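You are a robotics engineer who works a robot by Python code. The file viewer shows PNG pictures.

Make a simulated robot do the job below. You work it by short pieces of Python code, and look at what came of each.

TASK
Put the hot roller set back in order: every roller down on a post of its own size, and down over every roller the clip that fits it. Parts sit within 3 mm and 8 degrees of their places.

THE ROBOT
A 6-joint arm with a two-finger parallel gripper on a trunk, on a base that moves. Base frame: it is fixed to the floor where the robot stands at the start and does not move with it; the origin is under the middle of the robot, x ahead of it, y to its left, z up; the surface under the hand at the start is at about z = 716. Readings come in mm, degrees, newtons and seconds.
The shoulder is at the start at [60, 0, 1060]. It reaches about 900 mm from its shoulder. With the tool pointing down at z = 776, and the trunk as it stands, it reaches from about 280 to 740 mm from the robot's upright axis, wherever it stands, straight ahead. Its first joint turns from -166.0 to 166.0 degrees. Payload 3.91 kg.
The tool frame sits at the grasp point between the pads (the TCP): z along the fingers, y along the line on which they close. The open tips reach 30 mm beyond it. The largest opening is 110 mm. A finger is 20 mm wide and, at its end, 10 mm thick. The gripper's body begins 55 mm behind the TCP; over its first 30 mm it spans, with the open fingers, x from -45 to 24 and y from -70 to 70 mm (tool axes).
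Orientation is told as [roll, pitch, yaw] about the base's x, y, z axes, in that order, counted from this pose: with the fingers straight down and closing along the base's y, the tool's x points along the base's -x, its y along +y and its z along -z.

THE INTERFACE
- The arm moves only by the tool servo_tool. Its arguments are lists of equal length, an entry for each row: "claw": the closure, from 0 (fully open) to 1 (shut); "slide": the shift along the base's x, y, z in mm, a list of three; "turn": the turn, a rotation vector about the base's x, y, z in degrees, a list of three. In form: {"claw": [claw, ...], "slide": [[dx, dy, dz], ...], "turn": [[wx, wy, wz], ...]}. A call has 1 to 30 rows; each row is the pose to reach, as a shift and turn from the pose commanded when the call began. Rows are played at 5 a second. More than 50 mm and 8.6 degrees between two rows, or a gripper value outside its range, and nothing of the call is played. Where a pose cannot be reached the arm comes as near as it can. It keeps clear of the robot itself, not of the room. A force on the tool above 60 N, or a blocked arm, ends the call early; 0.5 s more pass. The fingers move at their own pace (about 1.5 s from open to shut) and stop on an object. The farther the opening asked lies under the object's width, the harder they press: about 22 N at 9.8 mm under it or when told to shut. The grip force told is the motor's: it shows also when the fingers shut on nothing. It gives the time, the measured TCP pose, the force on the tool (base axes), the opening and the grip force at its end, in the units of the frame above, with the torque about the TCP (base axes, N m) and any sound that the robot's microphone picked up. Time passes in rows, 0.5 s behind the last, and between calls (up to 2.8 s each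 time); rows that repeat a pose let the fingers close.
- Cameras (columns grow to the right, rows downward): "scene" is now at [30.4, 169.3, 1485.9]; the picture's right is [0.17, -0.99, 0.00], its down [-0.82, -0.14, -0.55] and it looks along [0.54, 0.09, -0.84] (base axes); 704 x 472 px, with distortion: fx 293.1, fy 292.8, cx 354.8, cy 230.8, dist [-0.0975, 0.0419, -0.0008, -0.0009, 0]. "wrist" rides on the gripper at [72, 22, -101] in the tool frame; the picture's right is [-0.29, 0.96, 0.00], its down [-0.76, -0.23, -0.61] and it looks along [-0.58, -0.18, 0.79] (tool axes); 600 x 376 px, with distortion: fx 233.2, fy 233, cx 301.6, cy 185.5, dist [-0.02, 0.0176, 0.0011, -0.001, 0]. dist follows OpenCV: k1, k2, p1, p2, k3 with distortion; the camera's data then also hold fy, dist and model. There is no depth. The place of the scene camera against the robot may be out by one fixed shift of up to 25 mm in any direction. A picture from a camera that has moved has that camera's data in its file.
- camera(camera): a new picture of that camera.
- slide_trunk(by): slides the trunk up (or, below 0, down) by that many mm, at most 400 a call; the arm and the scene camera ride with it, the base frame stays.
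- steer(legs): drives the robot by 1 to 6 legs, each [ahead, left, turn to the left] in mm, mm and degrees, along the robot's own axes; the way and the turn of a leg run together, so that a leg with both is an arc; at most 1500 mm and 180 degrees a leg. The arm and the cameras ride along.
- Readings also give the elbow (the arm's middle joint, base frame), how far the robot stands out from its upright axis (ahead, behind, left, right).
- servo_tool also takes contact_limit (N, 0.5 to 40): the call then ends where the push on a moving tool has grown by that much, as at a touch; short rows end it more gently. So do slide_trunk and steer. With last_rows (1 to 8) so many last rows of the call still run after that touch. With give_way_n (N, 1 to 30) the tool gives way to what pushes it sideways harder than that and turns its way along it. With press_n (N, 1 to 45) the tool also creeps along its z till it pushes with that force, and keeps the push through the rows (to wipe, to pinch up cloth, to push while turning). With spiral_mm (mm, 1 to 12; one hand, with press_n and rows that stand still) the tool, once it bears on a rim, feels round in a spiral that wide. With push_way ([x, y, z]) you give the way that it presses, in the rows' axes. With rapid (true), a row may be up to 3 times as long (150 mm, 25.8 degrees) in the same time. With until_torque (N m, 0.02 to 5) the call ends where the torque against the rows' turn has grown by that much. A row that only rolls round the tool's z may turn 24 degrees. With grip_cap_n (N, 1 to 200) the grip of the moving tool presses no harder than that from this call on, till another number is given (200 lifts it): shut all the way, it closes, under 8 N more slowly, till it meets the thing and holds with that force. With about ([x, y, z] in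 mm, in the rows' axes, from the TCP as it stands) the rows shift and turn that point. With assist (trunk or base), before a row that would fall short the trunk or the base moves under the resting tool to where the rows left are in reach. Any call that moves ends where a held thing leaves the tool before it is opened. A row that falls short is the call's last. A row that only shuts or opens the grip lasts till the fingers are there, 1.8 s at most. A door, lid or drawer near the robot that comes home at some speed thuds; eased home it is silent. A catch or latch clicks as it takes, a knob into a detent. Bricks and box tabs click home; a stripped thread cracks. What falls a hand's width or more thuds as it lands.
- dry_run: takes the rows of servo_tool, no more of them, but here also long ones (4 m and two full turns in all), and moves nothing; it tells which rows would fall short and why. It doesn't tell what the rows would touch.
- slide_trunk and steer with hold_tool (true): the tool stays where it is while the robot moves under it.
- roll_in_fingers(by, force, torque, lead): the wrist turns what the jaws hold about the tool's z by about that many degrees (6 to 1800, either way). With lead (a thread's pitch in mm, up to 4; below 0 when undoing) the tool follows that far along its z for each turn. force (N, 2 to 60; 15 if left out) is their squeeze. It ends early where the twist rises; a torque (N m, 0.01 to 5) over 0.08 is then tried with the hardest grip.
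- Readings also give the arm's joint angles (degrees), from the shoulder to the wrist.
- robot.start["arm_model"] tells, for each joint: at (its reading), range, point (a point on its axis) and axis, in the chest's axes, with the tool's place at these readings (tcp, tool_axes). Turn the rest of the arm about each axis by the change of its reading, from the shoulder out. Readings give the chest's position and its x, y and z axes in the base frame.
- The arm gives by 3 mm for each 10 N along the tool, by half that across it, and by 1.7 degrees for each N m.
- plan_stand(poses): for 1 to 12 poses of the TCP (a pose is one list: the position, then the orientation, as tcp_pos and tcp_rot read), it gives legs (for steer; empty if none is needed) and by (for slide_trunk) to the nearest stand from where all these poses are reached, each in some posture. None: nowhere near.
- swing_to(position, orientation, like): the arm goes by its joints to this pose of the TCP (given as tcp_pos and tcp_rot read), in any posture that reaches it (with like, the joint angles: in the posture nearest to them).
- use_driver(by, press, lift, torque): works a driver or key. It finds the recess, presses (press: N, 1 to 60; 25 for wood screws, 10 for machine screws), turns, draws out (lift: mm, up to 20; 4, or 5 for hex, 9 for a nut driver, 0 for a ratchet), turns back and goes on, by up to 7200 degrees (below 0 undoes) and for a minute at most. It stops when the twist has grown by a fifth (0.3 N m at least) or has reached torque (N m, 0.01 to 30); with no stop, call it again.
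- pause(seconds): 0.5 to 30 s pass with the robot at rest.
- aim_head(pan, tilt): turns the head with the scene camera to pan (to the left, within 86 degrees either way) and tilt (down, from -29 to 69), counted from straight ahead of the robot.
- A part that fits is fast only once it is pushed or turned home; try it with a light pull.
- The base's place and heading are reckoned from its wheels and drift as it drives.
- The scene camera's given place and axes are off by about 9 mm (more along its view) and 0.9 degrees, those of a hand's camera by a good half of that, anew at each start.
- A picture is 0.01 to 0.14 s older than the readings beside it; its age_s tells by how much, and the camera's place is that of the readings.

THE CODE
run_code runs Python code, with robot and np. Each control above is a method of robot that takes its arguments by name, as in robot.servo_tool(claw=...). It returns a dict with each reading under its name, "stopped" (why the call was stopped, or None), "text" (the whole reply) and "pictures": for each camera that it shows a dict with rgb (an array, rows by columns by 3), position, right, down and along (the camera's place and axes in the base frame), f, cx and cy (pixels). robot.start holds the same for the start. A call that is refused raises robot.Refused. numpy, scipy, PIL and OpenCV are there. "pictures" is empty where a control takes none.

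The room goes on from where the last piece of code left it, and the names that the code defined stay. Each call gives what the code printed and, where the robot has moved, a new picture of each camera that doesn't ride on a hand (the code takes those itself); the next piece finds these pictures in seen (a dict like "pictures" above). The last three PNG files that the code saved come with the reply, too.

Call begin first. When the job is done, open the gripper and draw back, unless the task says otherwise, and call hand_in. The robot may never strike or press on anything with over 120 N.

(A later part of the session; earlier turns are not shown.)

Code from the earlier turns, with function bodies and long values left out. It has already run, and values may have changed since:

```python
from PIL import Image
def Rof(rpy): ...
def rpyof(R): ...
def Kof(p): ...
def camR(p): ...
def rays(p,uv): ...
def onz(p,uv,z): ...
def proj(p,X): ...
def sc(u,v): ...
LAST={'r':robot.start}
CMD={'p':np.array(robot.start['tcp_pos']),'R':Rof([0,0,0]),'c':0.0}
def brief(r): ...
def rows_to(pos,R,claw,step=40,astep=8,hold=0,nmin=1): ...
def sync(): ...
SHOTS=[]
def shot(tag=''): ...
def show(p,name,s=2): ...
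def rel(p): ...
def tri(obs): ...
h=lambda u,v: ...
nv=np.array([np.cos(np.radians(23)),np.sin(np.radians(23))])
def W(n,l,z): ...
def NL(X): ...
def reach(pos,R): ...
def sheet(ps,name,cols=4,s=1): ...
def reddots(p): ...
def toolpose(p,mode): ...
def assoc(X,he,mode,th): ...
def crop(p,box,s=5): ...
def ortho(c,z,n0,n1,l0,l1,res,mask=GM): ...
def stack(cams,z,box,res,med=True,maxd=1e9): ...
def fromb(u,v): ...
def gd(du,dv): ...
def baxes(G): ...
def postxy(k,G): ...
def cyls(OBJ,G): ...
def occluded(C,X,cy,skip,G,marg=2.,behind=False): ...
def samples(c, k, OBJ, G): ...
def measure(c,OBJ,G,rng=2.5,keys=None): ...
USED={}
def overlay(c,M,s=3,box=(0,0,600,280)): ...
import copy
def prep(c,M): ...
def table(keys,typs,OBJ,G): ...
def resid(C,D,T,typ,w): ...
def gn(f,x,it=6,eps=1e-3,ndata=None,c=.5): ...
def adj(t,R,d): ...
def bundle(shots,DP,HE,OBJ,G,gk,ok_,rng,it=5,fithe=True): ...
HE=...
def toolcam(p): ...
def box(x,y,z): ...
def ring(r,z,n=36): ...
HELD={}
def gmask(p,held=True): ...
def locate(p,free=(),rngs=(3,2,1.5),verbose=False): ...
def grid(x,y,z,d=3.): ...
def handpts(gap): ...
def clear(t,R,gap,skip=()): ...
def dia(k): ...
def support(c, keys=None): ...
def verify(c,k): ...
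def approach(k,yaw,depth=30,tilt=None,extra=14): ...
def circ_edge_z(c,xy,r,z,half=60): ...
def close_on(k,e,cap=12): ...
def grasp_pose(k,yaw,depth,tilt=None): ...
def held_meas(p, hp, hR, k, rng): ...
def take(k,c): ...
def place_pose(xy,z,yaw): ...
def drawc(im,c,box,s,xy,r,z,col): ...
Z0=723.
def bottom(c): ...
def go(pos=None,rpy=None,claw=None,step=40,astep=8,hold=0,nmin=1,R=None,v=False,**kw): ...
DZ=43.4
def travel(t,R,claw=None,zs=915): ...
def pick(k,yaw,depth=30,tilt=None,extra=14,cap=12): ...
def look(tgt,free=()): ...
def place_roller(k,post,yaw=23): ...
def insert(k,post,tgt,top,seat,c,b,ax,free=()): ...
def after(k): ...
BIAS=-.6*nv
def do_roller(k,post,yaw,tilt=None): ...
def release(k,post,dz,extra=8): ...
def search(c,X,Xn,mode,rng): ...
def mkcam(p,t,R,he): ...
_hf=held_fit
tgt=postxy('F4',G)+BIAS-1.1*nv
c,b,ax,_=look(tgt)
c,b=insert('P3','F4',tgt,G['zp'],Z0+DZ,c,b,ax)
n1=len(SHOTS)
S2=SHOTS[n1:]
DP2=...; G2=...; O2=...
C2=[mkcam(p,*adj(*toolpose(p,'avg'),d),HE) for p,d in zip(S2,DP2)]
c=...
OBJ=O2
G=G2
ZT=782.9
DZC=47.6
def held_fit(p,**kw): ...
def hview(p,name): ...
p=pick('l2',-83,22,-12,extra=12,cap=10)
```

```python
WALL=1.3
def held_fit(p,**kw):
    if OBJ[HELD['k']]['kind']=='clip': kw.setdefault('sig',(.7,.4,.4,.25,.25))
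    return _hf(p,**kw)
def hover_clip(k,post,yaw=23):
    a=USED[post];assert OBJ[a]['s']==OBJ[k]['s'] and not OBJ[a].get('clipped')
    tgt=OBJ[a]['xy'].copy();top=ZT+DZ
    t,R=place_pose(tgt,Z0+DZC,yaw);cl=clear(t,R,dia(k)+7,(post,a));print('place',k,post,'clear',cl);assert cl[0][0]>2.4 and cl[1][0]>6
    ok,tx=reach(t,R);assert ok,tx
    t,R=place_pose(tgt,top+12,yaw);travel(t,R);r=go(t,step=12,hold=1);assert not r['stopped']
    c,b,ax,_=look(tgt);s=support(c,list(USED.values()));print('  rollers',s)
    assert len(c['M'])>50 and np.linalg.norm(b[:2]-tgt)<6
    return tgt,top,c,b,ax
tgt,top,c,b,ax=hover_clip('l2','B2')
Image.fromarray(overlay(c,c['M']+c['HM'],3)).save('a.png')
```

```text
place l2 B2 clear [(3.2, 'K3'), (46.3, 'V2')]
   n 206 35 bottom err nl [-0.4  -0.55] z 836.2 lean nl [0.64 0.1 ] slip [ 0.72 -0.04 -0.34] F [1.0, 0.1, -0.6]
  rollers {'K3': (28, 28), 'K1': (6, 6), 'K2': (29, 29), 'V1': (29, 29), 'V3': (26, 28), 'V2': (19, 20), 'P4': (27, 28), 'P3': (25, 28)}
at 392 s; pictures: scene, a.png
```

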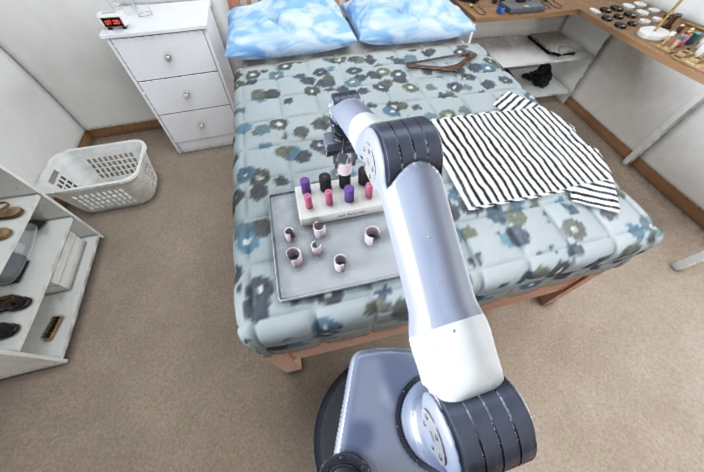

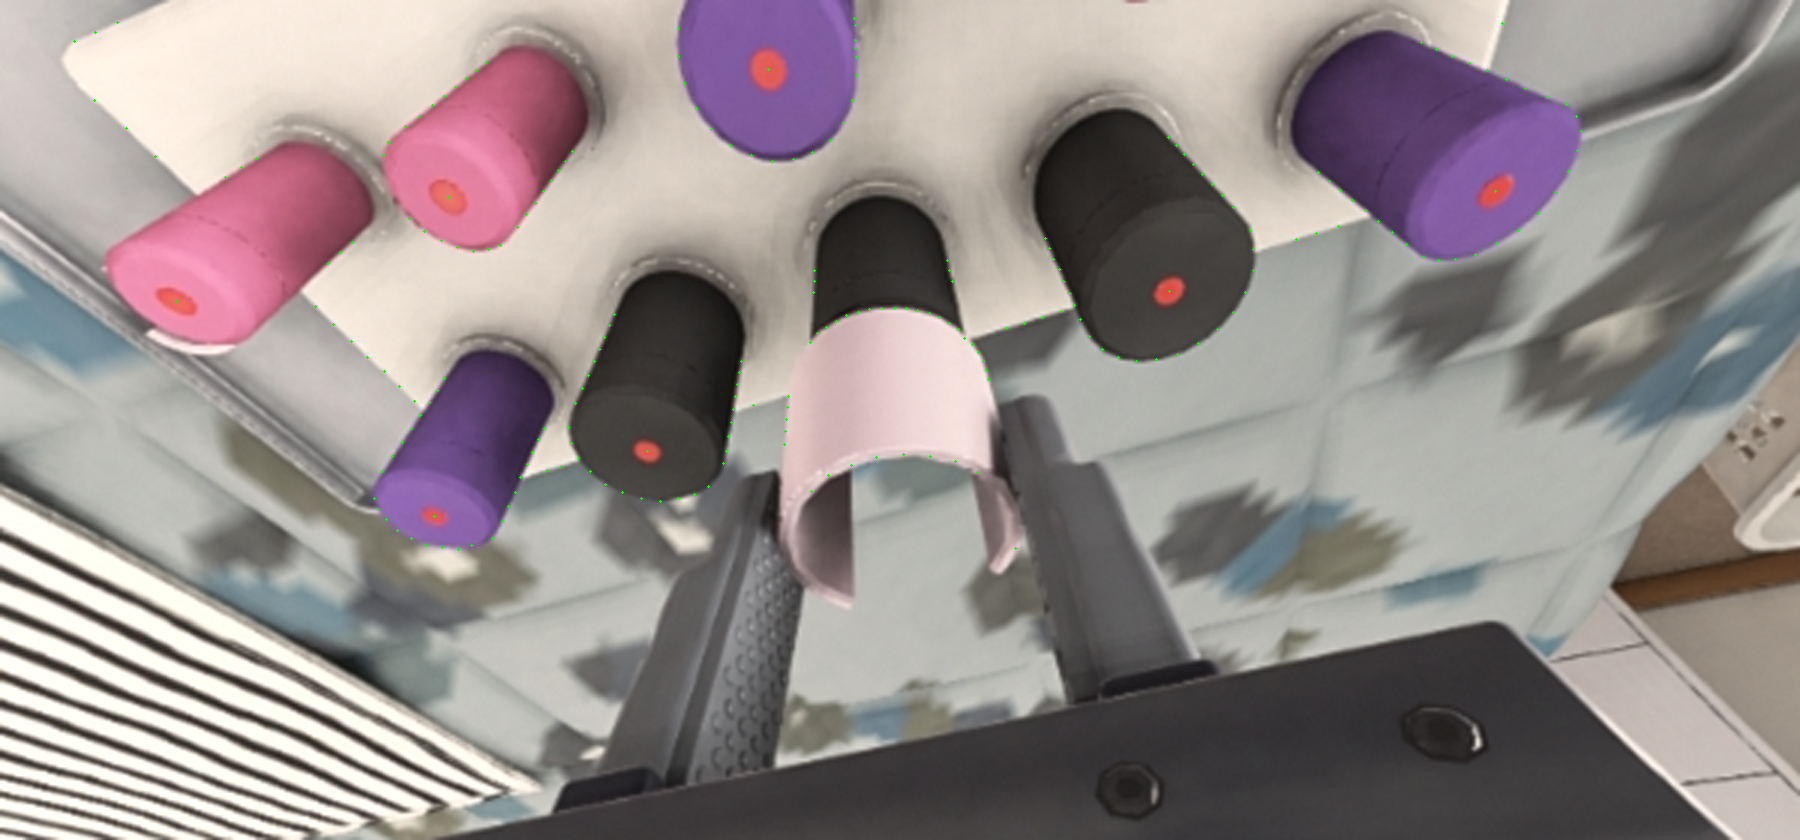

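```python
c,b=insert('l2','B2',tgt,top,Z0+DZC,c,b,ax)
```

```text
n 202 32 bottom err nl [-0.18 -0.31] z 830.6 lean nl [ 0.07 -0.24] slip [ 0.73 -0.08 -0.28] F [-0.4, 0.3, 0.8]
   n 203 34 bottom err nl [-0.29  0.56] z 818.5 lean nl [ 0.08 -0.23] slip [ 0.75 -0.11 -0.31] F [0.4, 0.0, 0.2]
   n 177 36 bottom err nl [-0.44 -0.18] z 773.3 lean nl [-0.09 -0.26] slip [ 0.63 -0.19 -0.25] F [0.2, -0.2, 0.4]
  t=400.4 pos=[680.2, 296.3, 820.9] rot=[0.1, -12.1, 23.0] F=[-0.5, 0.6, 1.9] T=[0.02, 0.02, 0.0] gap=44.5 ff=8.4 stop=stopped in row 5: the force on the tool changed by as
   n 172 39 bottom err nl [-1.23 -0.1 ] z 768.8 lean nl [-0.16 -0.21] slip [1.51 0.08 0.24] F [-0.5, 0.6, 1.9]
at 400 s; pictures: scene, l2.png
```

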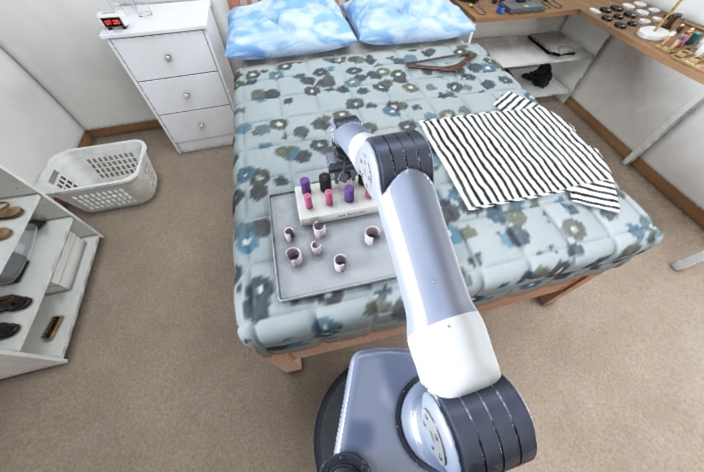

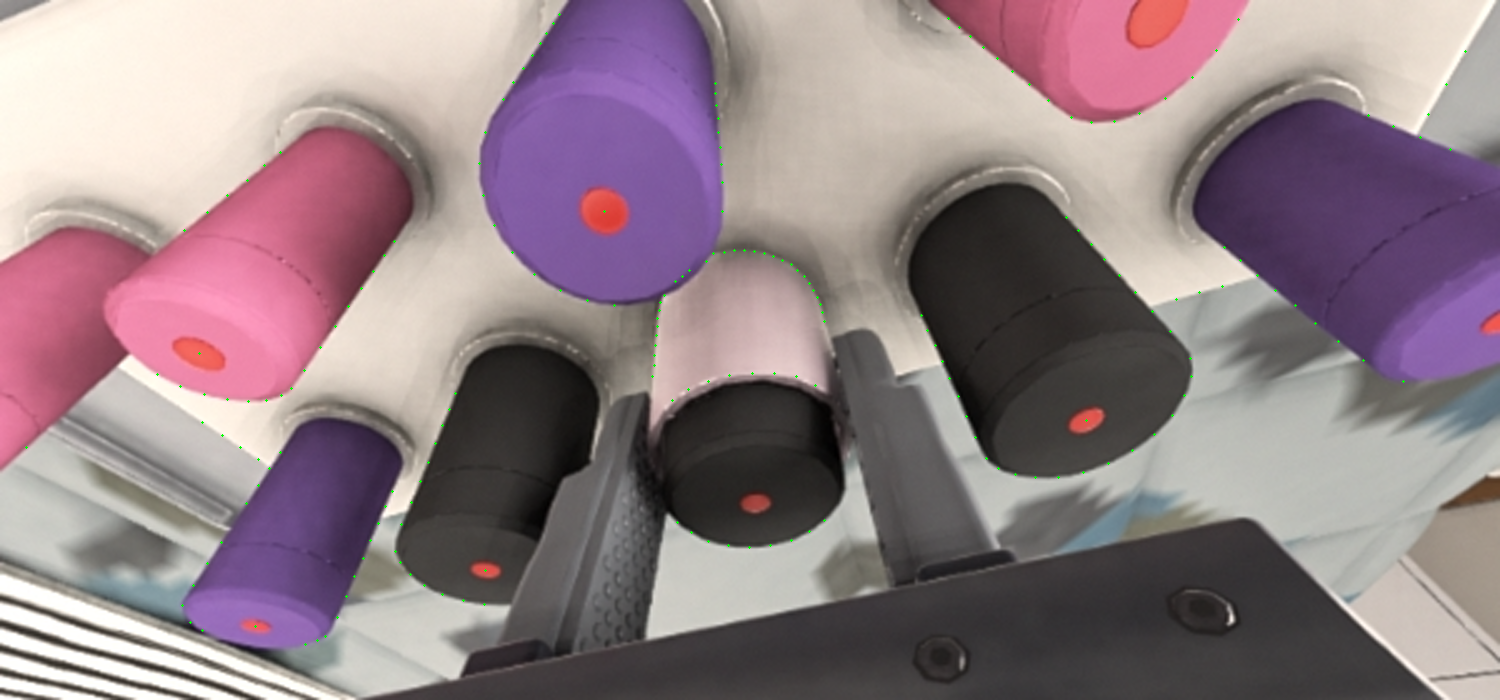

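```python
DZC=47.0
def release_clip(k,post):
    o=OBJ[k];o['g']=o['g']+rpyof(CMD['R'])[2]-HELD['yaw'];release(k,post,DZC,extra=6.5);o['xy']=OBJ[USED[post]]['xy'].copy()
    return after(k)
release_clip('l2','B2')
def do_clip(k,post,yaw,tilt=-12,pyaw=23):
    pick(k,yaw,22,tilt,extra=12,cap=10);hview(SHOTS[-1],'held.png')
    tgt,top,c,b,ax=hover_clip(k,post,pyaw);insert(k,post,tgt,top,Z0+DZC,c,b,ax);release_clip(k,post)
do_clip('l1','B1',-45)
```

```text
t=401.6 pos=[680.2, 295.9, 820.8] rot=[0.1, -12.0, 23.0] F=[0.2, 0.6, -0.8] T=[0.03, 0.03, -0.04] gap=51.2 ff=0.1 stop=None
  after l2 [-1.92  0.22] (10, 20) bad {}
approach l1 clear [(25.9, 's1'), (65.1, 's1')]
  loc n 83 med 0.22 d [ 0.12 -0.69 -0.61 -0.13  0.16  0.09] free [ 0.23 -0.7 ] true-cmd [-0.67 -1.35  0.84] [-0.28  0.45  0.48]
  support l1 (20, 20) bad {'V1': (6, 13)}
  loc n 44 med 0.21 d [-0.55 -0.35 -0.36 -0.07  0.04  0.05] free [0.44 0.87] true-cmd [-0.15 -0.96  1.42] [-0.22  0.11  0.1 ]
  err tool [0.51 0.29 0.49] {'l1': (17, 17)}
  t=413.2 pos=[402.3, 397.7, 774.8] rot=[0.3, -12.0, -45.4] F=[0.1, -0.4, -0.1] T=[0.03, 0.0, -0.04] gap=44.3 ff=10.7 stop=None
  loc n 43 med 0.23 d [-0.28 -0.53  0.07 -0.07  0.04  0.07] free [ 0.46 -0.12] true-cmd [-0.14 -1.38  1.65] [-0.15  0.29  0.17]
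  held n 25 med 0.14 x [ 0.34  0.07 -0.29 -0.07  0.09] bottom shift [ 0.39  0.12 -0.3 ]
  t=415.8 pos=[400.8, 399.2, 839.0] rot=[0.2, -12.0, -45.4] F=[-1.0, -0.5, -0.5] T=[-0.03, 0.01, 0.0] gap=44.0 ff=11.3 stop=None
  held n 20 med 0.15 x [ 0.39  0.07 -0.23 -0.08  0.08] bottom shift [ 0.44  0.12 -0.24]
place l1 B1 clear [(3.1, 'K1'), (45.4, 'V2')]
   n 205 23 bottom err nl [-0.34 -1.33] z 838.8 lean nl [0.51 0.04] slip [ 0.54  0.12 -0.34] F [0.2, -0.7, 0.6]
  rollers {'K3': (25, 28), 'K1': (15, 18), 'K2': (7, 7), 'V1': (29, 29), 'V3': (24, 26), 'V2': (29, 29), 'P2': (18, 20), 'P4': (27, 28), 'P3': (10, 10)}
   n 202 22 bottom err nl [0.15 0.94] z 829.8 lean nl [-0.05 -0.33] slip [ 0.49  0.12 -0.29] F [-0.1, -0.2, -0.2]
   n 202 22 bottom err nl [-0.18 -0.17] z 829.6 lean nl [-0.07 -0.36] slip [ 0.5   0.14 -0.29] F [-0.1, -0.6, -0.2]
   n 198 24 bottom err nl [0.05 0.43] z 818.2 lean nl [-0.04 -0.33] slip [ 0.36  0.17 -0.19] F [0.0, 0.2, 0.0]
   n 166 12 bottom err nl [ 1.69 -0.36] z 772.7 lean nl [-0.16 -0.4 ] slip [-0.67  0.37  0.07] F [-0.5, 1.8, -0.2]
  t=429.4 pos=[654.5, 353.8, 821.6] rot=[0.4, -12.3, 23.1] F=[-0.2, 2.2, 0.9] T=[0.02, 0.03, 0.03] gap=44.0 ff=10.9 stop=stopped in row 7: the force on the tool changed by 
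   n 166 13 bottom err nl [ 0.28 -0.4 ] z 769.1 lean nl [-0.11 -0.35] slip [0.46 0.29 0.03] F [-0.2, 2.2, 0.9]
  t=430.4 pos=[654.5, 353.4, 821.4] rot=[0.4, -12.2, 23.1] F=[0.5, 0.2, 0.0] T=[0.0, 0.02, 0.0] gap=51.2 ff=0.1 stop=None
  after l1 [-0.97  0.78] (5, 20) bad {'l1': (5, 20), 'l2': (9, 20)}
at 433 s; pictures: scene, held.png, l1.png, l1_after.png
```

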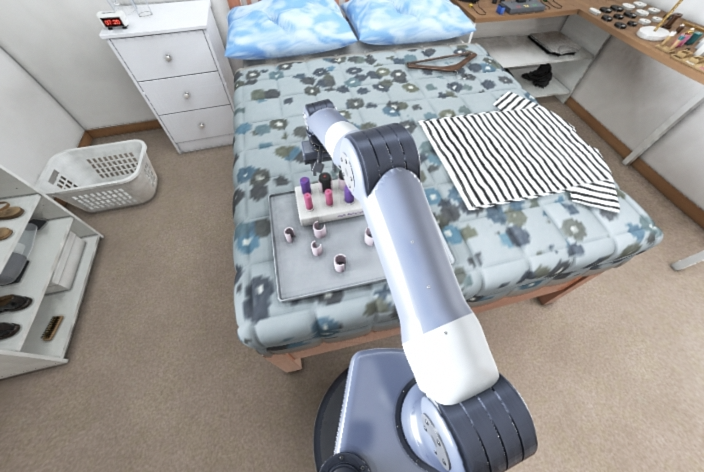

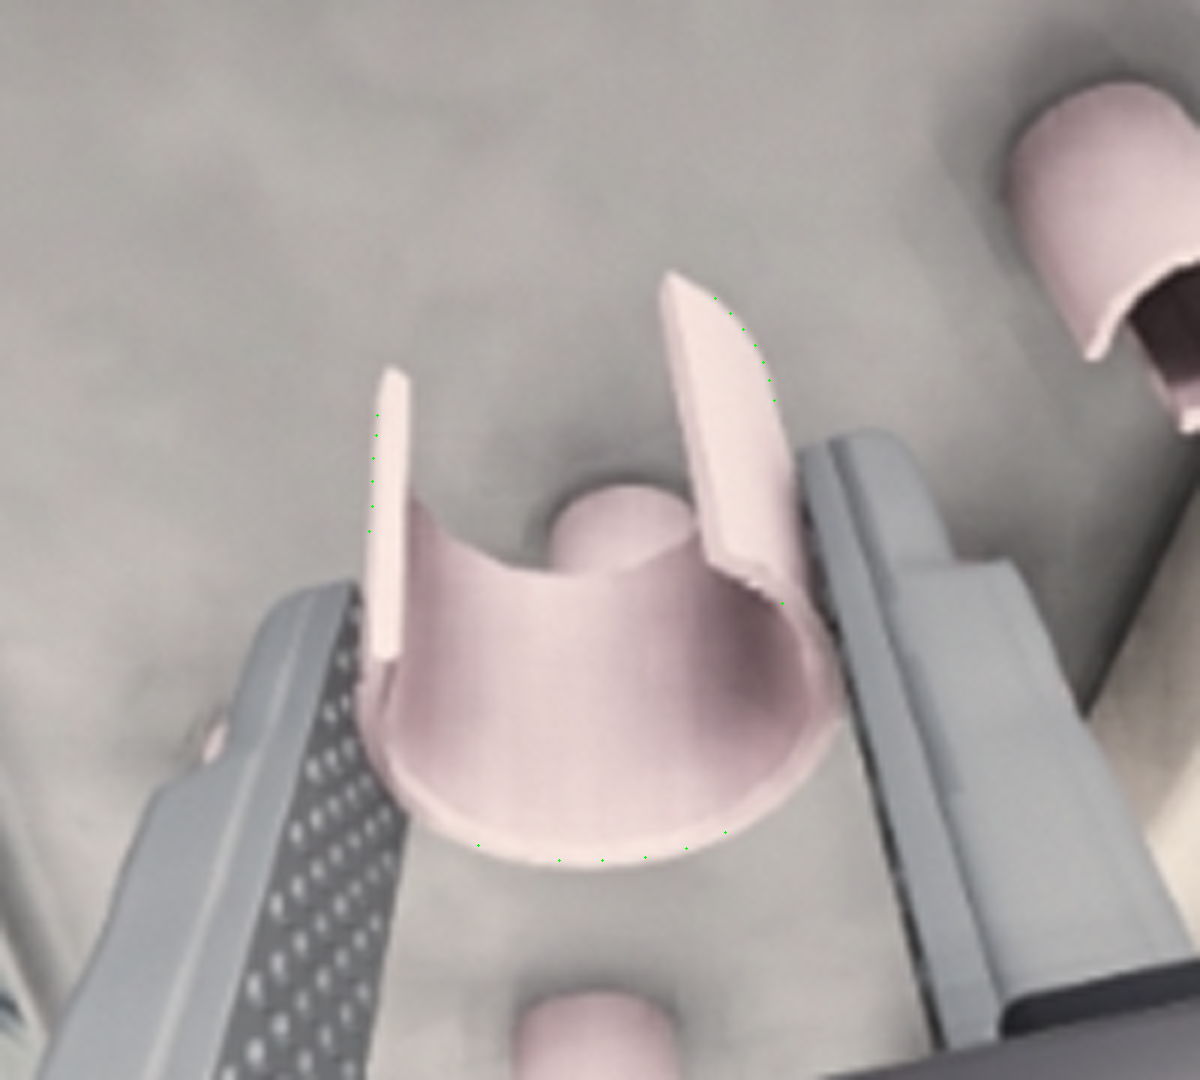

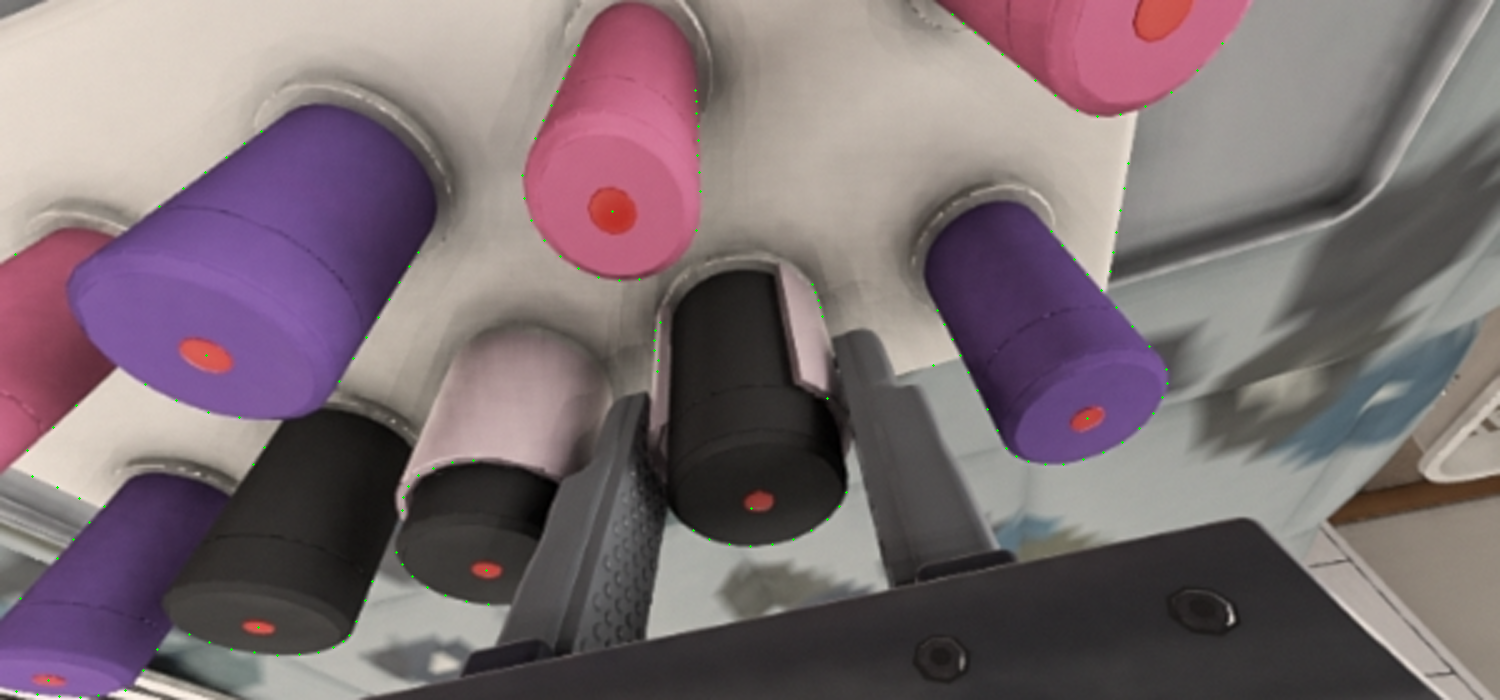

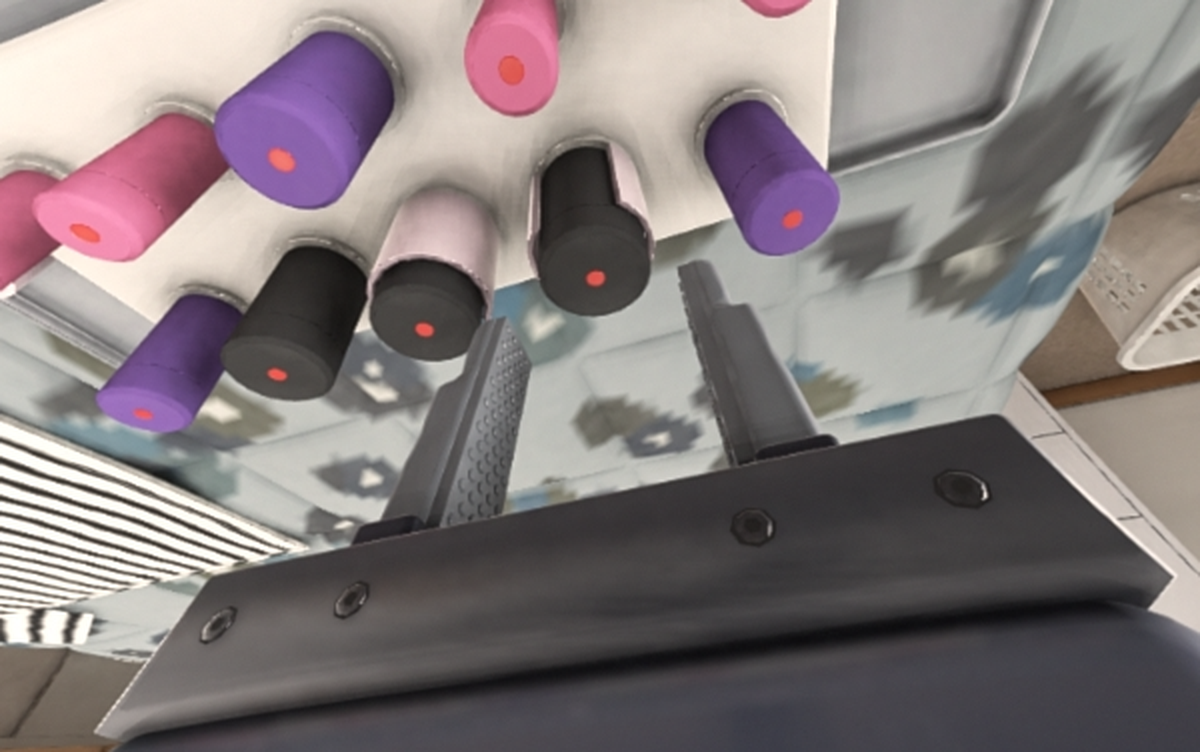

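```python
DZC=46.5
for k in('l1','l2'): OBJ[k]['dz']=DZC
_samples=samples
def samples(c,k,OBJ,G):
    if k in OBJ and OBJ[k]['kind']=='clip' and OBJ[k].get('post'): return []
    return _samples(c,k,OBJ,G)
def look(tgt,free=()):
    p=shot('place');c=locate(p,free)
    if OBJ[HELD['k']]['kind']=='clip' and 'last' in HELD and (c['t']+c['R']@HELD['p'])[2]<800: hp,hR,M=HELD['last']
    else: hp,hR,M,x=held_fit(p,v=False);HELD['last']=(hp,hR,M)
    b=c['t']+c['R']@hp;ax=c['R']@hR[:,2]
    print('   n',len(c['M']),len(M),'bottom err nl',NL(b[:2]-tgt),'z',b[2].round(1),'lean nl',NL(np.degrees(ax[:2])),'slip',hp-HELD['p'],'F',LAST['r']['force'])
    c['HM']=M;return c,b,ax,tgt
def after(k):
    p=shot('rel');c=locate(p);s=support(c);print('  after',k,'bad',{a:v for a,v in s.items() if v[0]<.5*v[1] and v[1]>=8});show(p,k+'_after.png',2);return c
do_clip('l3','B3',58)
do_clip('m2','B0',-87,-14)
```

```text
approach l3 clear [(20.2, 's3'), (56.0, 's3')]
  loc n 121 med 0.26 d [ 0.24  0.86  0.28  0.02 -0.05  0.04] free [-0.11  0.75] true-cmd [ 1.36 -0.39  1.09] [-0.12  0.06  0.23]
  support l3 (16, 20) bad {}
  loc n 87 med 0.29 d [ 0.95  0.81  0.29  0.02 -0.19  0.04] free [-0.42  0.19] true-cmd [-0.24  0.87  1.09] [-0.15 -0.1   0.22]
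  err tool [ 0.27 -1.57 -0.06] {'l3': (15, 17)}
  t=442.0 pos=[515.2, 178.7, 773.9] rot=[-0.3, -11.8, 58.2] F=[-0.3, 0.8, -0.3] T=[0.0, -0.01, -0.01] gap=44.3 ff=8.5 stop=None
  loc n 79 med 0.23 d [ 1.03  0.84 -0.05  0.02 -0.17  0.03] free [0.52 1.04] true-cmd [-0.02  0.55  0.63] [-0.29 -0.29  0.18]
  held n 19 med 0.13 x [ 0.25  0.04 -0.24 -0.05  0.06] bottom shift [ 0.29  0.06 -0.24]
  t=444.7 pos=[514.9, 179.4, 838.1] rot=[-0.2, -11.8, 58.2] F=[-0.3, 0.5, 0.1] T=[0.0, 0.0, 0.03] gap=44.3 ff=7.7 stop=None
  held n 20 med 0.32 x [-0.4   0.34  0.36 -0.1  -0.03] bottom shift [-0.42  0.41  0.36]
place l3 B3 clear [(3.8, 'K1'), (43.5, 'V2')]
   n 158 23 bottom err nl [-0.59 -0.86] z 838.3 lean nl [0.23 0.05] slip [ 0.42  0.04 -0.33] F [0.6, 0.4, -0.3]
  rollers {'K3': (7, 7), 'K1': (15, 19), 'K2': (16, 19), 'V1': (7, 7), 'V3': (29, 29), 'V2': (6, 6), 'P4': (18, 22), 'P3': (26, 29)}
   n 152 21 bottom err nl [0.84 0.29] z 828.9 lean nl [0.33 0.05] slip [ 0.31  0.04 -0.24] F [0.0, -0.8, -0.3]
   n 153 21 bottom err nl [-0.1   0.22] z 829.8 lean nl [0.28 0.09] slip [ 0.3   0.03 -0.22] F [-0.7, 0.5, -0.1]
   n 147 19 bottom err nl [-0.5   0.23] z 818.8 lean nl [0.31 0.08] slip [ 0.2   0.09 -0.16] F [-0.3, -0.2, 0.6]
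   n 122 19 bottom err nl [-0.31 -0.62] z 770.4 lean nl [0.41 0.05] slip [ 0.2   0.09 -0.16] F [-0.2, -0.4, 0.6]
  t=457.8 pos=[704.4, 236.0, 821.2] rot=[-0.5, -11.7, 23.0] F=[-0.2, 0.6, 0.9] T=[0.02, -0.01, -0.02] gap=44.3 ff=8.1 stop=stopped in row 5: the force on the tool changed b
   n 120 19 bottom err nl [ 0.32 -0.58] z 769.8 lean nl [ 0.33 -0.01] slip [ 0.2   0.09 -0.16] F [-0.2, 0.6, 0.9]
  t=458.8 pos=[705.3, 237.8, 819.3] rot=[-0.5, -11.6, 23.0] F=[-0.5, 0.2, -0.1] T=[-0.01, -0.01, 0.0] gap=51.1 ff=0.1 stop=None
  after l3 bad {}
approach m2 clear [(48.5, 's2'), (58.4, 's2')]
  loc n 37 med 0.19 d [-0.38 -0.31  0.16 -0.02  0.01 -0.05] free [ 1.   -0.42] true-cmd [ 0.37 -0.48 -0.84] [-0.09  0.09  0.2 ]
  support m2 (17, 20) bad {}
  loc n 23 med 0.23 d [-0.04  0.34 -0.43  0.   -0.    0.01] free [0.41 2.31] true-cmd [-0.71  0.74 -1.39] [0.02 0.1  0.23]
  err tool [ 0.85  1.54 -0.78] {'m2': (16, 18)}
  t=472.2 pos=[411.3, 264.5, 774.2] rot=[-0.2, -14.3, -86.7] F=[0.2, 0.7, 0.6] T=[0.03, -0.01, 0.0] gap=36.2 ff=10.7 stop=None
  loc n 11 med 0.22 d [-0.11  0.43 -0.24  0.   -0.    0.01] free [0.13 0.77] true-cmd [-0.42 -0.29 -0.89] [-0.19  0.23  0.22]
  held n 32 med 0.09 x [ 0.09  0.1  -0.09 -0.03  0.02] bottom shift [ 0.1   0.12 -0.09]
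  t=474.9 pos=[411.2, 264.6, 839.6] rot=[-0.2, -14.3, -86.7] F=[1.0, 0.4, -0.3] T=[-0.02, -0.01, 0.01] gap=36.2 ff=10.6 stop=None
  held n 31 med 0.11 x [ 0.11  0.05 -0.11 -0.    0.09] bottom shift [ 0.16  0.05 -0.12]
place m2 B0 clear [(7.3, 'K2'), (43.3, 'P1')]
   n 160 30 bottom err nl [ 0.08 -0.74] z 837.6 lean nl [0.53 0.12] slip [ 0.28  0.2  -0.14] F [-0.8, -0.4, 0.1]
  rollers {'K3': (14, 19), 'K1': (17, 19), 'K2': (17, 19), 'V1': (10, 10), 'V3': (15, 18), 'V2': (27, 28), 'P1': (17, 17), 'P2': (26, 29), 'P4': (7, 7)}
   n 155 29 bottom err nl [-0.2   0.56] z 828.9 lean nl [0.12 0.27] slip [ 0.24  0.2  -0.07] F [0.7, -0.4, -0.7]
   n 152 27 bottom err nl [-0.28 -0.14] z 828.9 lean nl [0.07 0.27] slip [ 0.23  0.21 -0.06] F [0.0, -0.9, -0.9]
   n 148 27 bottom err nl [-0.05 -0.37] z 818.8 lean nl [0.09 0.22] slip [ 0.22  0.21 -0.06] F [-1.1, 0.4, -0.2]
   n 110 27 bottom err nl [ 0.21 -0.26] z 771.9 lean nl [-0.15 -0.22] slip [ 0.22  0.21 -0.06] F [0.0, 0.3, -0.5]
  t=489.1 pos=[628.1, 412.7, 820.8] rot=[-0.1, -14.5, 23.1] F=[0.4, 0.4, 1.3] T=[-0.04, 0.01, 0.03] gap=36.2 ff=10.7 stop=stopped in row 4: the force on the tool changed by
   n 107 27 bottom err nl [0.11 0.09] z 769.4 lean nl [-0.18 -0.22] slip [ 0.22  0.21 -0.06] F [0.4, 0.4, 1.3]
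  t=490.0 pos=[628.1, 412.4, 820.5] rot=[-0.2, -14.4, 23.1] F=[1.0, 0.6, -0.2] T=[0.0, 0.0, 0.02] gap=43.2 ff=0.0 stop=None
  after m2 bad {}
at 493 s; pictures: scene, held.png, m2.png, m2_after.png
```

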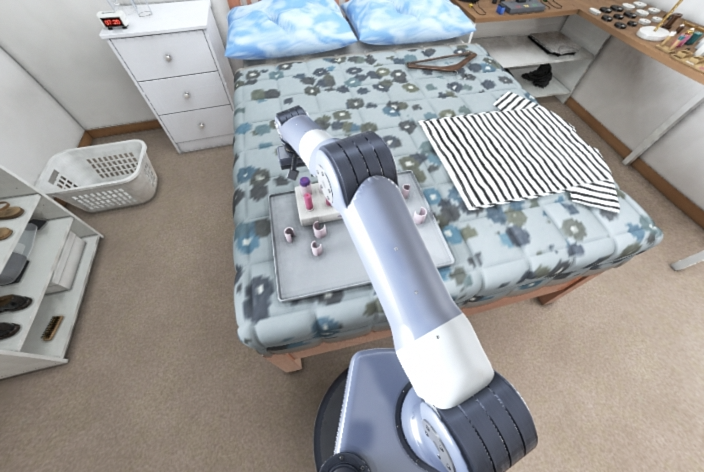

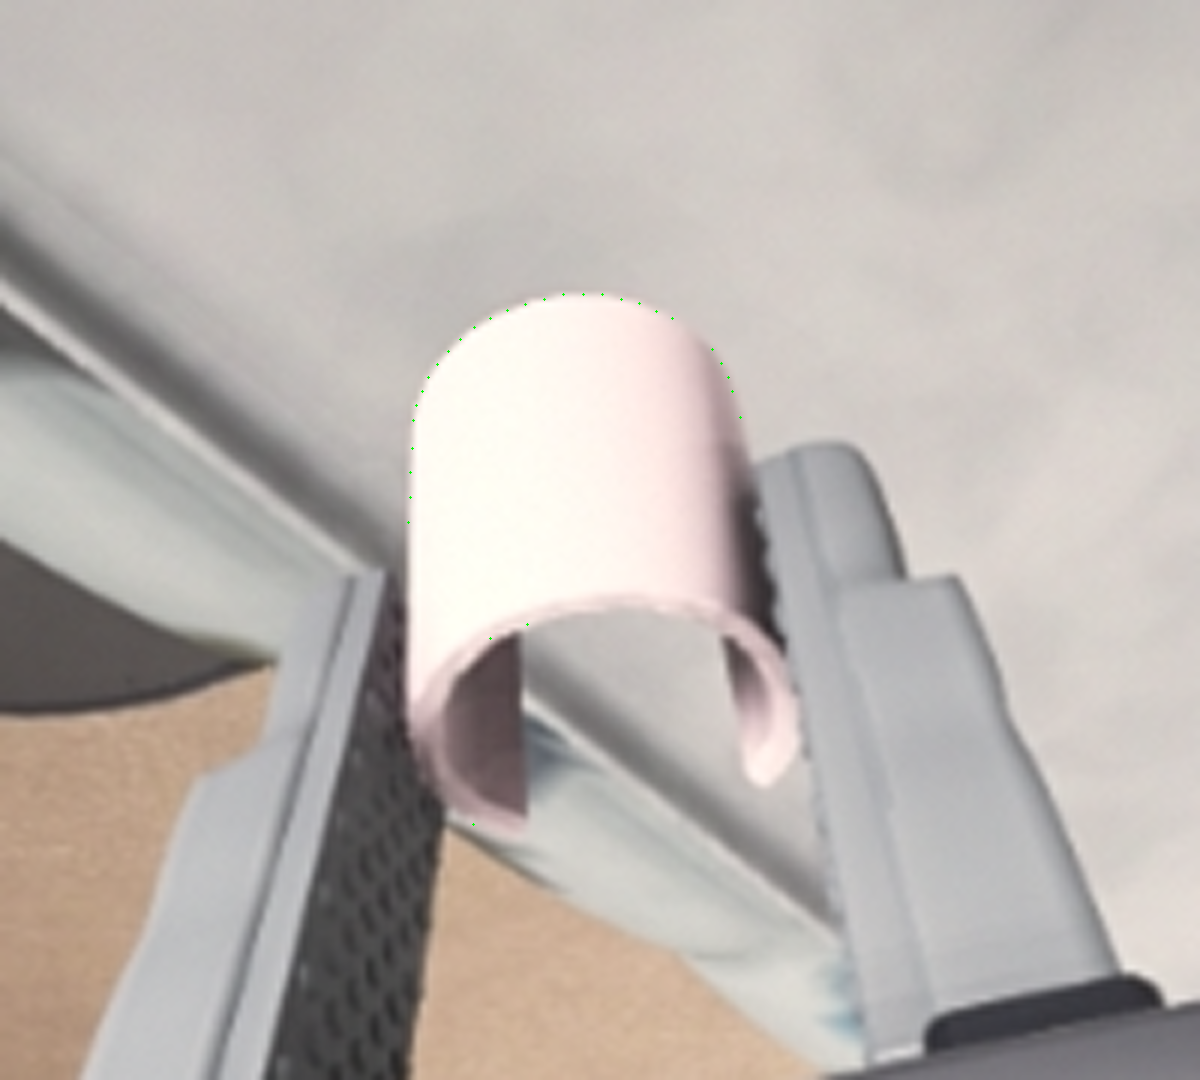

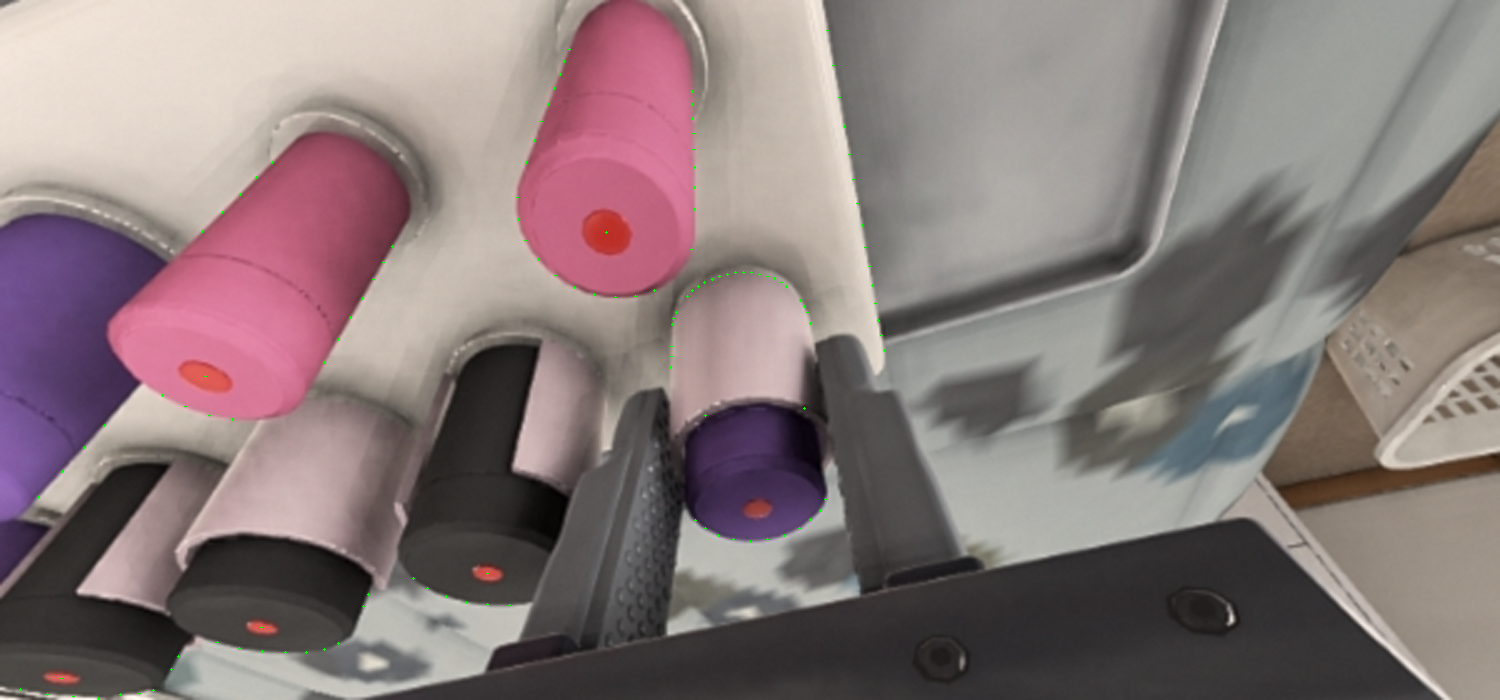

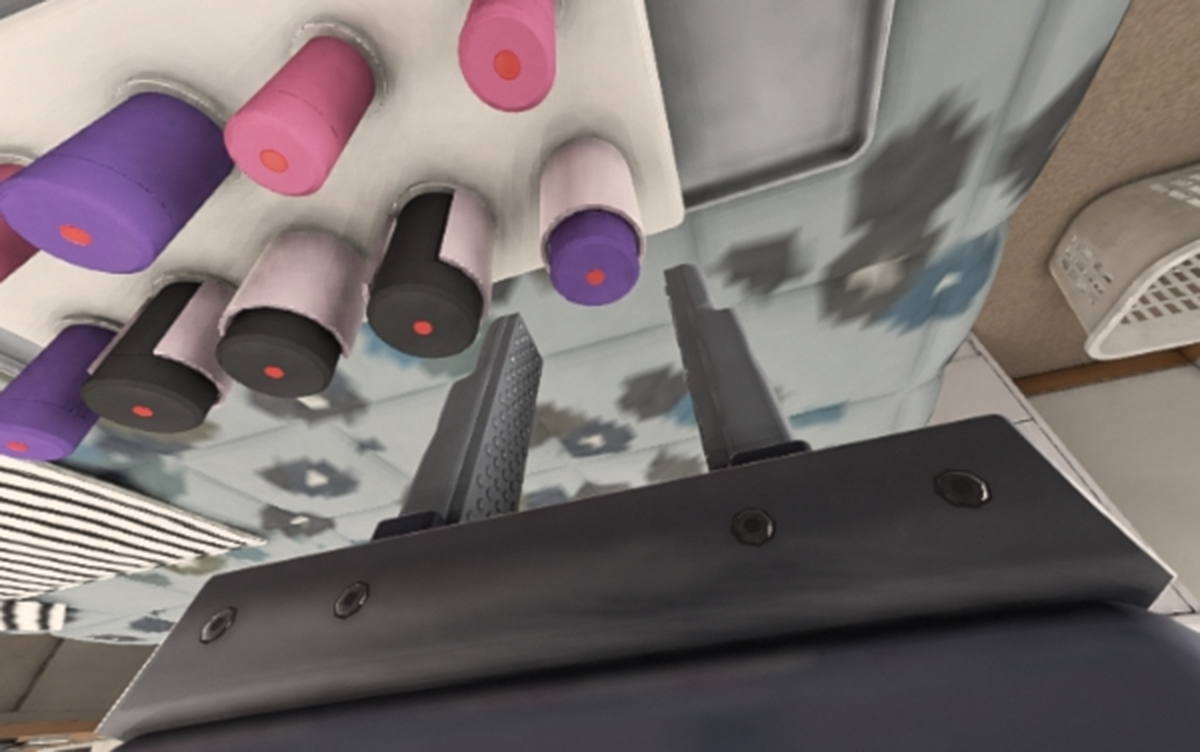

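```python
do_clip('m3','B4',55,-14)
do_clip('m1','F2',-3,-12)
```

```text
approach m3 clear [(44.3, 's3'), (69.9, 's3')]
  loc n 66 med 0.17 d [ 0.04  0.98  0.58  0.01 -0.02  0.02] free [-0.73  0.72] true-cmd [ 0.51 -0.25  0.69] [-0.19  0.19  0.21]
  support m3 (16, 20) bad {}
  loc n 29 med 0.28 d [-0.58  0.6   0.45  0.02  0.03  0.01] free [-0.59  0.41] true-cmd [-0.65  1.5   0.73] [-0.15  0.27  0.17]
  err tool [ 0.76 -1.23 -0.14] {'m3': (8, 16)}
  t=503.3 pos=[617.3, 39.2, 773.4] rot=[0.1, -13.8, 55.2] F=[0.6, 0.7, 2.8] T=[0.0, 0.05, 0.01] gap=36.0 ff=8.0 stop=None
  loc n 21 med 0.3 d [-0.57  0.65  0.63  0.02  0.03  0.01] free [-0.47 -0.12] true-cmd [-0.99  0.7   1.24] [-0.1   0.19  0.28]
  held n 26 med 0.22 x [ 0.5   0.38 -0.05 -0.05  0.06] bottom shift [ 0.54  0.42 -0.06]
  t=506.1 pos=[617.7, 39.6, 837.9] rot=[0.0, -13.8, 55.2] F=[0.2, 0.0, 0.2] T=[0.01, -0.01, -0.01] gap=36.0 ff=8.3 stop=None
  held n 25 med 0.25 x [ 0.73  0.35 -0.15 -0.07  0.14] bottom shift [ 0.82  0.39 -0.17]
place m3 B4 clear [(8.0, 'K3'), (44.2, 'P3')]
   n 101 37 bottom err nl [-0.25  1.61] z 838.4 lean nl [0.38 0.23] slip [ 0.89  0.44 -0.28] F [0.3, -0.1, -0.2]
  rollers {'K3': (14, 19), 'K1': (17, 19), 'K2': (4, 4), 'V3': (10, 10), 'P3': (15, 18)}
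   n 100 35 bottom err nl [-0.75 -1.44] z 830.1 lean nl [0.46 0.19] slip [ 0.86  0.47 -0.31] F [0.1, -0.1, 0.7]
   n 99 36 bottom err nl [-0.49 -0.49] z 828.5 lean nl [0.48 0.17] slip [ 0.88  0.42 -0.31] F [-0.4, 0.0, -0.2]
   n 102 35 bottom err nl [-0.38  0.45] z 829.3 lean nl [0.46 0.2 ] slip [ 0.86  0.46 -0.27] F [0.3, 0.0, -0.7]
   n 93 36 bottom err nl [-0.22  0.41] z 829.3 lean nl [0.42 0.2 ] slip [ 0.87  0.44 -0.28] F [0.0, 0.0, -0.5]
   n 98 36 bottom err nl [ 0.61 -0.48] z 829.7 lean nl [0.49 0.15] slip [ 0.89  0.43 -0.32] F [0.7, -0.2, 0.0]
   n 96 33 bottom err nl [ 0.43 -0.52] z 818.6 lean nl [0.37 0.05] slip [ 1.1   0.51 -0.17] F [-1.0, 1.4, 0.4]
   n 103 33 bottom err nl [0.1  0.41] z 772.2 lean nl [0.44 0.14] slip [ 1.1   0.51 -0.17] F [0.5, -0.9, -0.1]
  t=520.8 pos=[729.4, 177.5, 822.8] rot=[-0.2, -13.6, 23.2] F=[-0.8, 0.2, -1.1] T=[0.01, 0.02, 0.01] gap=36.0 ff=8.3 stop=stopped in row 4: the force on the tool changed by
   n 107 33 bottom err nl [ 0.05 -0.54] z 770.0 lean nl [0.46 0.14] slip [ 1.1   0.51 -0.17] F [-0.8, 0.2, -1.1]
  t=521.8 pos=[732.0, 178.8, 822.1] rot=[-0.2, -13.6, 23.2] F=[-0.4, -0.9, -0.3] T=[0.0, 0.01, -0.03] gap=43.1 ff=0.1 stop=None
  after m3 bad {}
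approach m1 clear [(10.4, 'base'), (22.2, 'P1')]
  loc n 64 med 0.29 d [ 0.6   0.04 -0.02 -0.16 -0.04 -0.02] free [1.29 0.31] true-cmd [ 0.11 -0.46 -1.63] [-0.38  0.14  0.33]
  support m1 (17, 20) bad {}
  loc n 45 med 0.4 d [-0.08 -0.18  0.13 -0.17 -0.03  0.01] free [-0.98  0.6 ] true-cmd [ 1.36 -0.53 -1.97] [-0.33  0.46  0.23]
  err tool [ 2.14  0.55 -0.8 ] {'m1': (11, 17)}
  t=533.5 pos=[508.0, 346.7, 774.6] rot=[0.2, -11.9, -3.2] F=[0.7, -1.0, 0.5] T=[-0.01, -0.04, 0.01] gap=36.4 ff=8.5 stop=None
  loc n 31 med 0.34 d [-0.46  0.12  0.17 -0.12 -0.04  0.09] free [-1.68  1.03] true-cmd [ 0.03  0.1  -1.15] [-0.33  0.22  0.25]
  held n 35 med 0.1 x [ 0.25  0.11 -0.16 -0.06  0.13] bottom shift [ 0.33  0.15 -0.18]
  t=536.2 pos=[507.6, 346.1, 839.8] rot=[0.2, -11.9, -3.2] F=[-0.4, -1.2, -0.2] T=[0.01, -0.01, 0.0] gap=36.4 ff=7.7 stop=None
  held n 28 med 0.16 x [ 0.42  0.08 -0.17 -0.09  0.15] bottom shift [ 0.52  0.13 -0.18]
place m1 F2 clear [(15.3, 'P4'), (48.7, 'P2')]
   n 191 36 bottom err nl [0.47 0.56] z 836.7 lean nl [ 0.57 -0.11] slip [ 0.57  0.13 -0.29] F [-0.3, -0.7, 0.2]
  rollers {'K2': (13, 13), 'V1': (13, 19), 'V3': (15, 18), 'V2': (8, 8), 'P1': (29, 29), 'P2': (29, 29), 'P4': (26, 28), 'P3': (26, 28)}
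   n 186 34 bottom err nl [-0.64  0.09] z 829.6 lean nl [0.27 0.08] slip [ 0.57  0.12 -0.27] F [-0.1, -0.4, 0.2]
   n 186 34 bottom err nl [-0.29 -0.29] z 829.4 lean nl [0.22 0.08] slip [ 0.57  0.12 -0.27] F [0.4, 0.0, -0.8]
  t=542.5 pos=[621.0, 270.1, 876.3] rot=[0.0, -11.9, 23.4] F=[0.0, 1.1, 0.7] T=[0.04, 0.02, -0.02] gap=36.4 ff=7.9 stop=stopped in row 5: the force on the tool changed by a
   n 193 35 bottom err nl [-0.29 -0.57] z 824.8 lean nl [-0.11  0.14] slip [0.63 0.18 0.09] F [0.0, 1.1, 0.7]
   n 189 33 bottom err nl [-0.53 -0.98] z 827.7 lean nl [-0.08  0.18] slip [0.63 0.18 0.11] F [-0.5, -0.3, 0.2]
   n 187 34 bottom err nl [-0.41 -0.64] z 829.9 lean nl [-0.12  0.2 ] slip [0.64 0.16 0.11] F [-0.4, 0.1, 0.4]
   n 191 34 bottom err nl [-0.04  0.35] z 830.4 lean nl [-0.09  0.16] slip [0.64 0.19 0.05] F [-0.3, 0.0, 0.7]
   n 184 37 bottom err nl [0.15 0.95] z 818.8 lean nl [-0.07  0.22] slip [0.71 0.13 0.04] F [0.1, -0.4, 0.7]
   n 106 37 bottom err nl [0.09 0.76] z 772.1 lean nl [-0.43  0.27] slip [0.71 0.13 0.04] F [-0.6, -1.3, 0.3]
  t=551.1 pos=[620.5, 271.3, 821.1] rot=[-0.1, -12.4, 23.4] F=[-0.6, 0.3, 0.1] T=[0.02, -0.02, 0.02] gap=36.4 ff=8.2 stop=stopped in row 4: the force on the tool changed by
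   n 100 37 bottom err nl [0.13 0.27] z 769.9 lean nl [-0.43  0.27] slip [0.71 0.13 0.04] F [-0.6, 0.3, 0.1]
  t=552.0 pos=[621.5, 271.2, 821.9] rot=[-0.2, -12.3, 23.4] F=[-0.5, -0.1, 0.0] T=[-0.03, 0.02, 0.02] gap=43.3 ff=0.2 stop=None
  after m1 bad {}
at 555 s; pictures: scene, held.png, m1.png, m1_after.png
```

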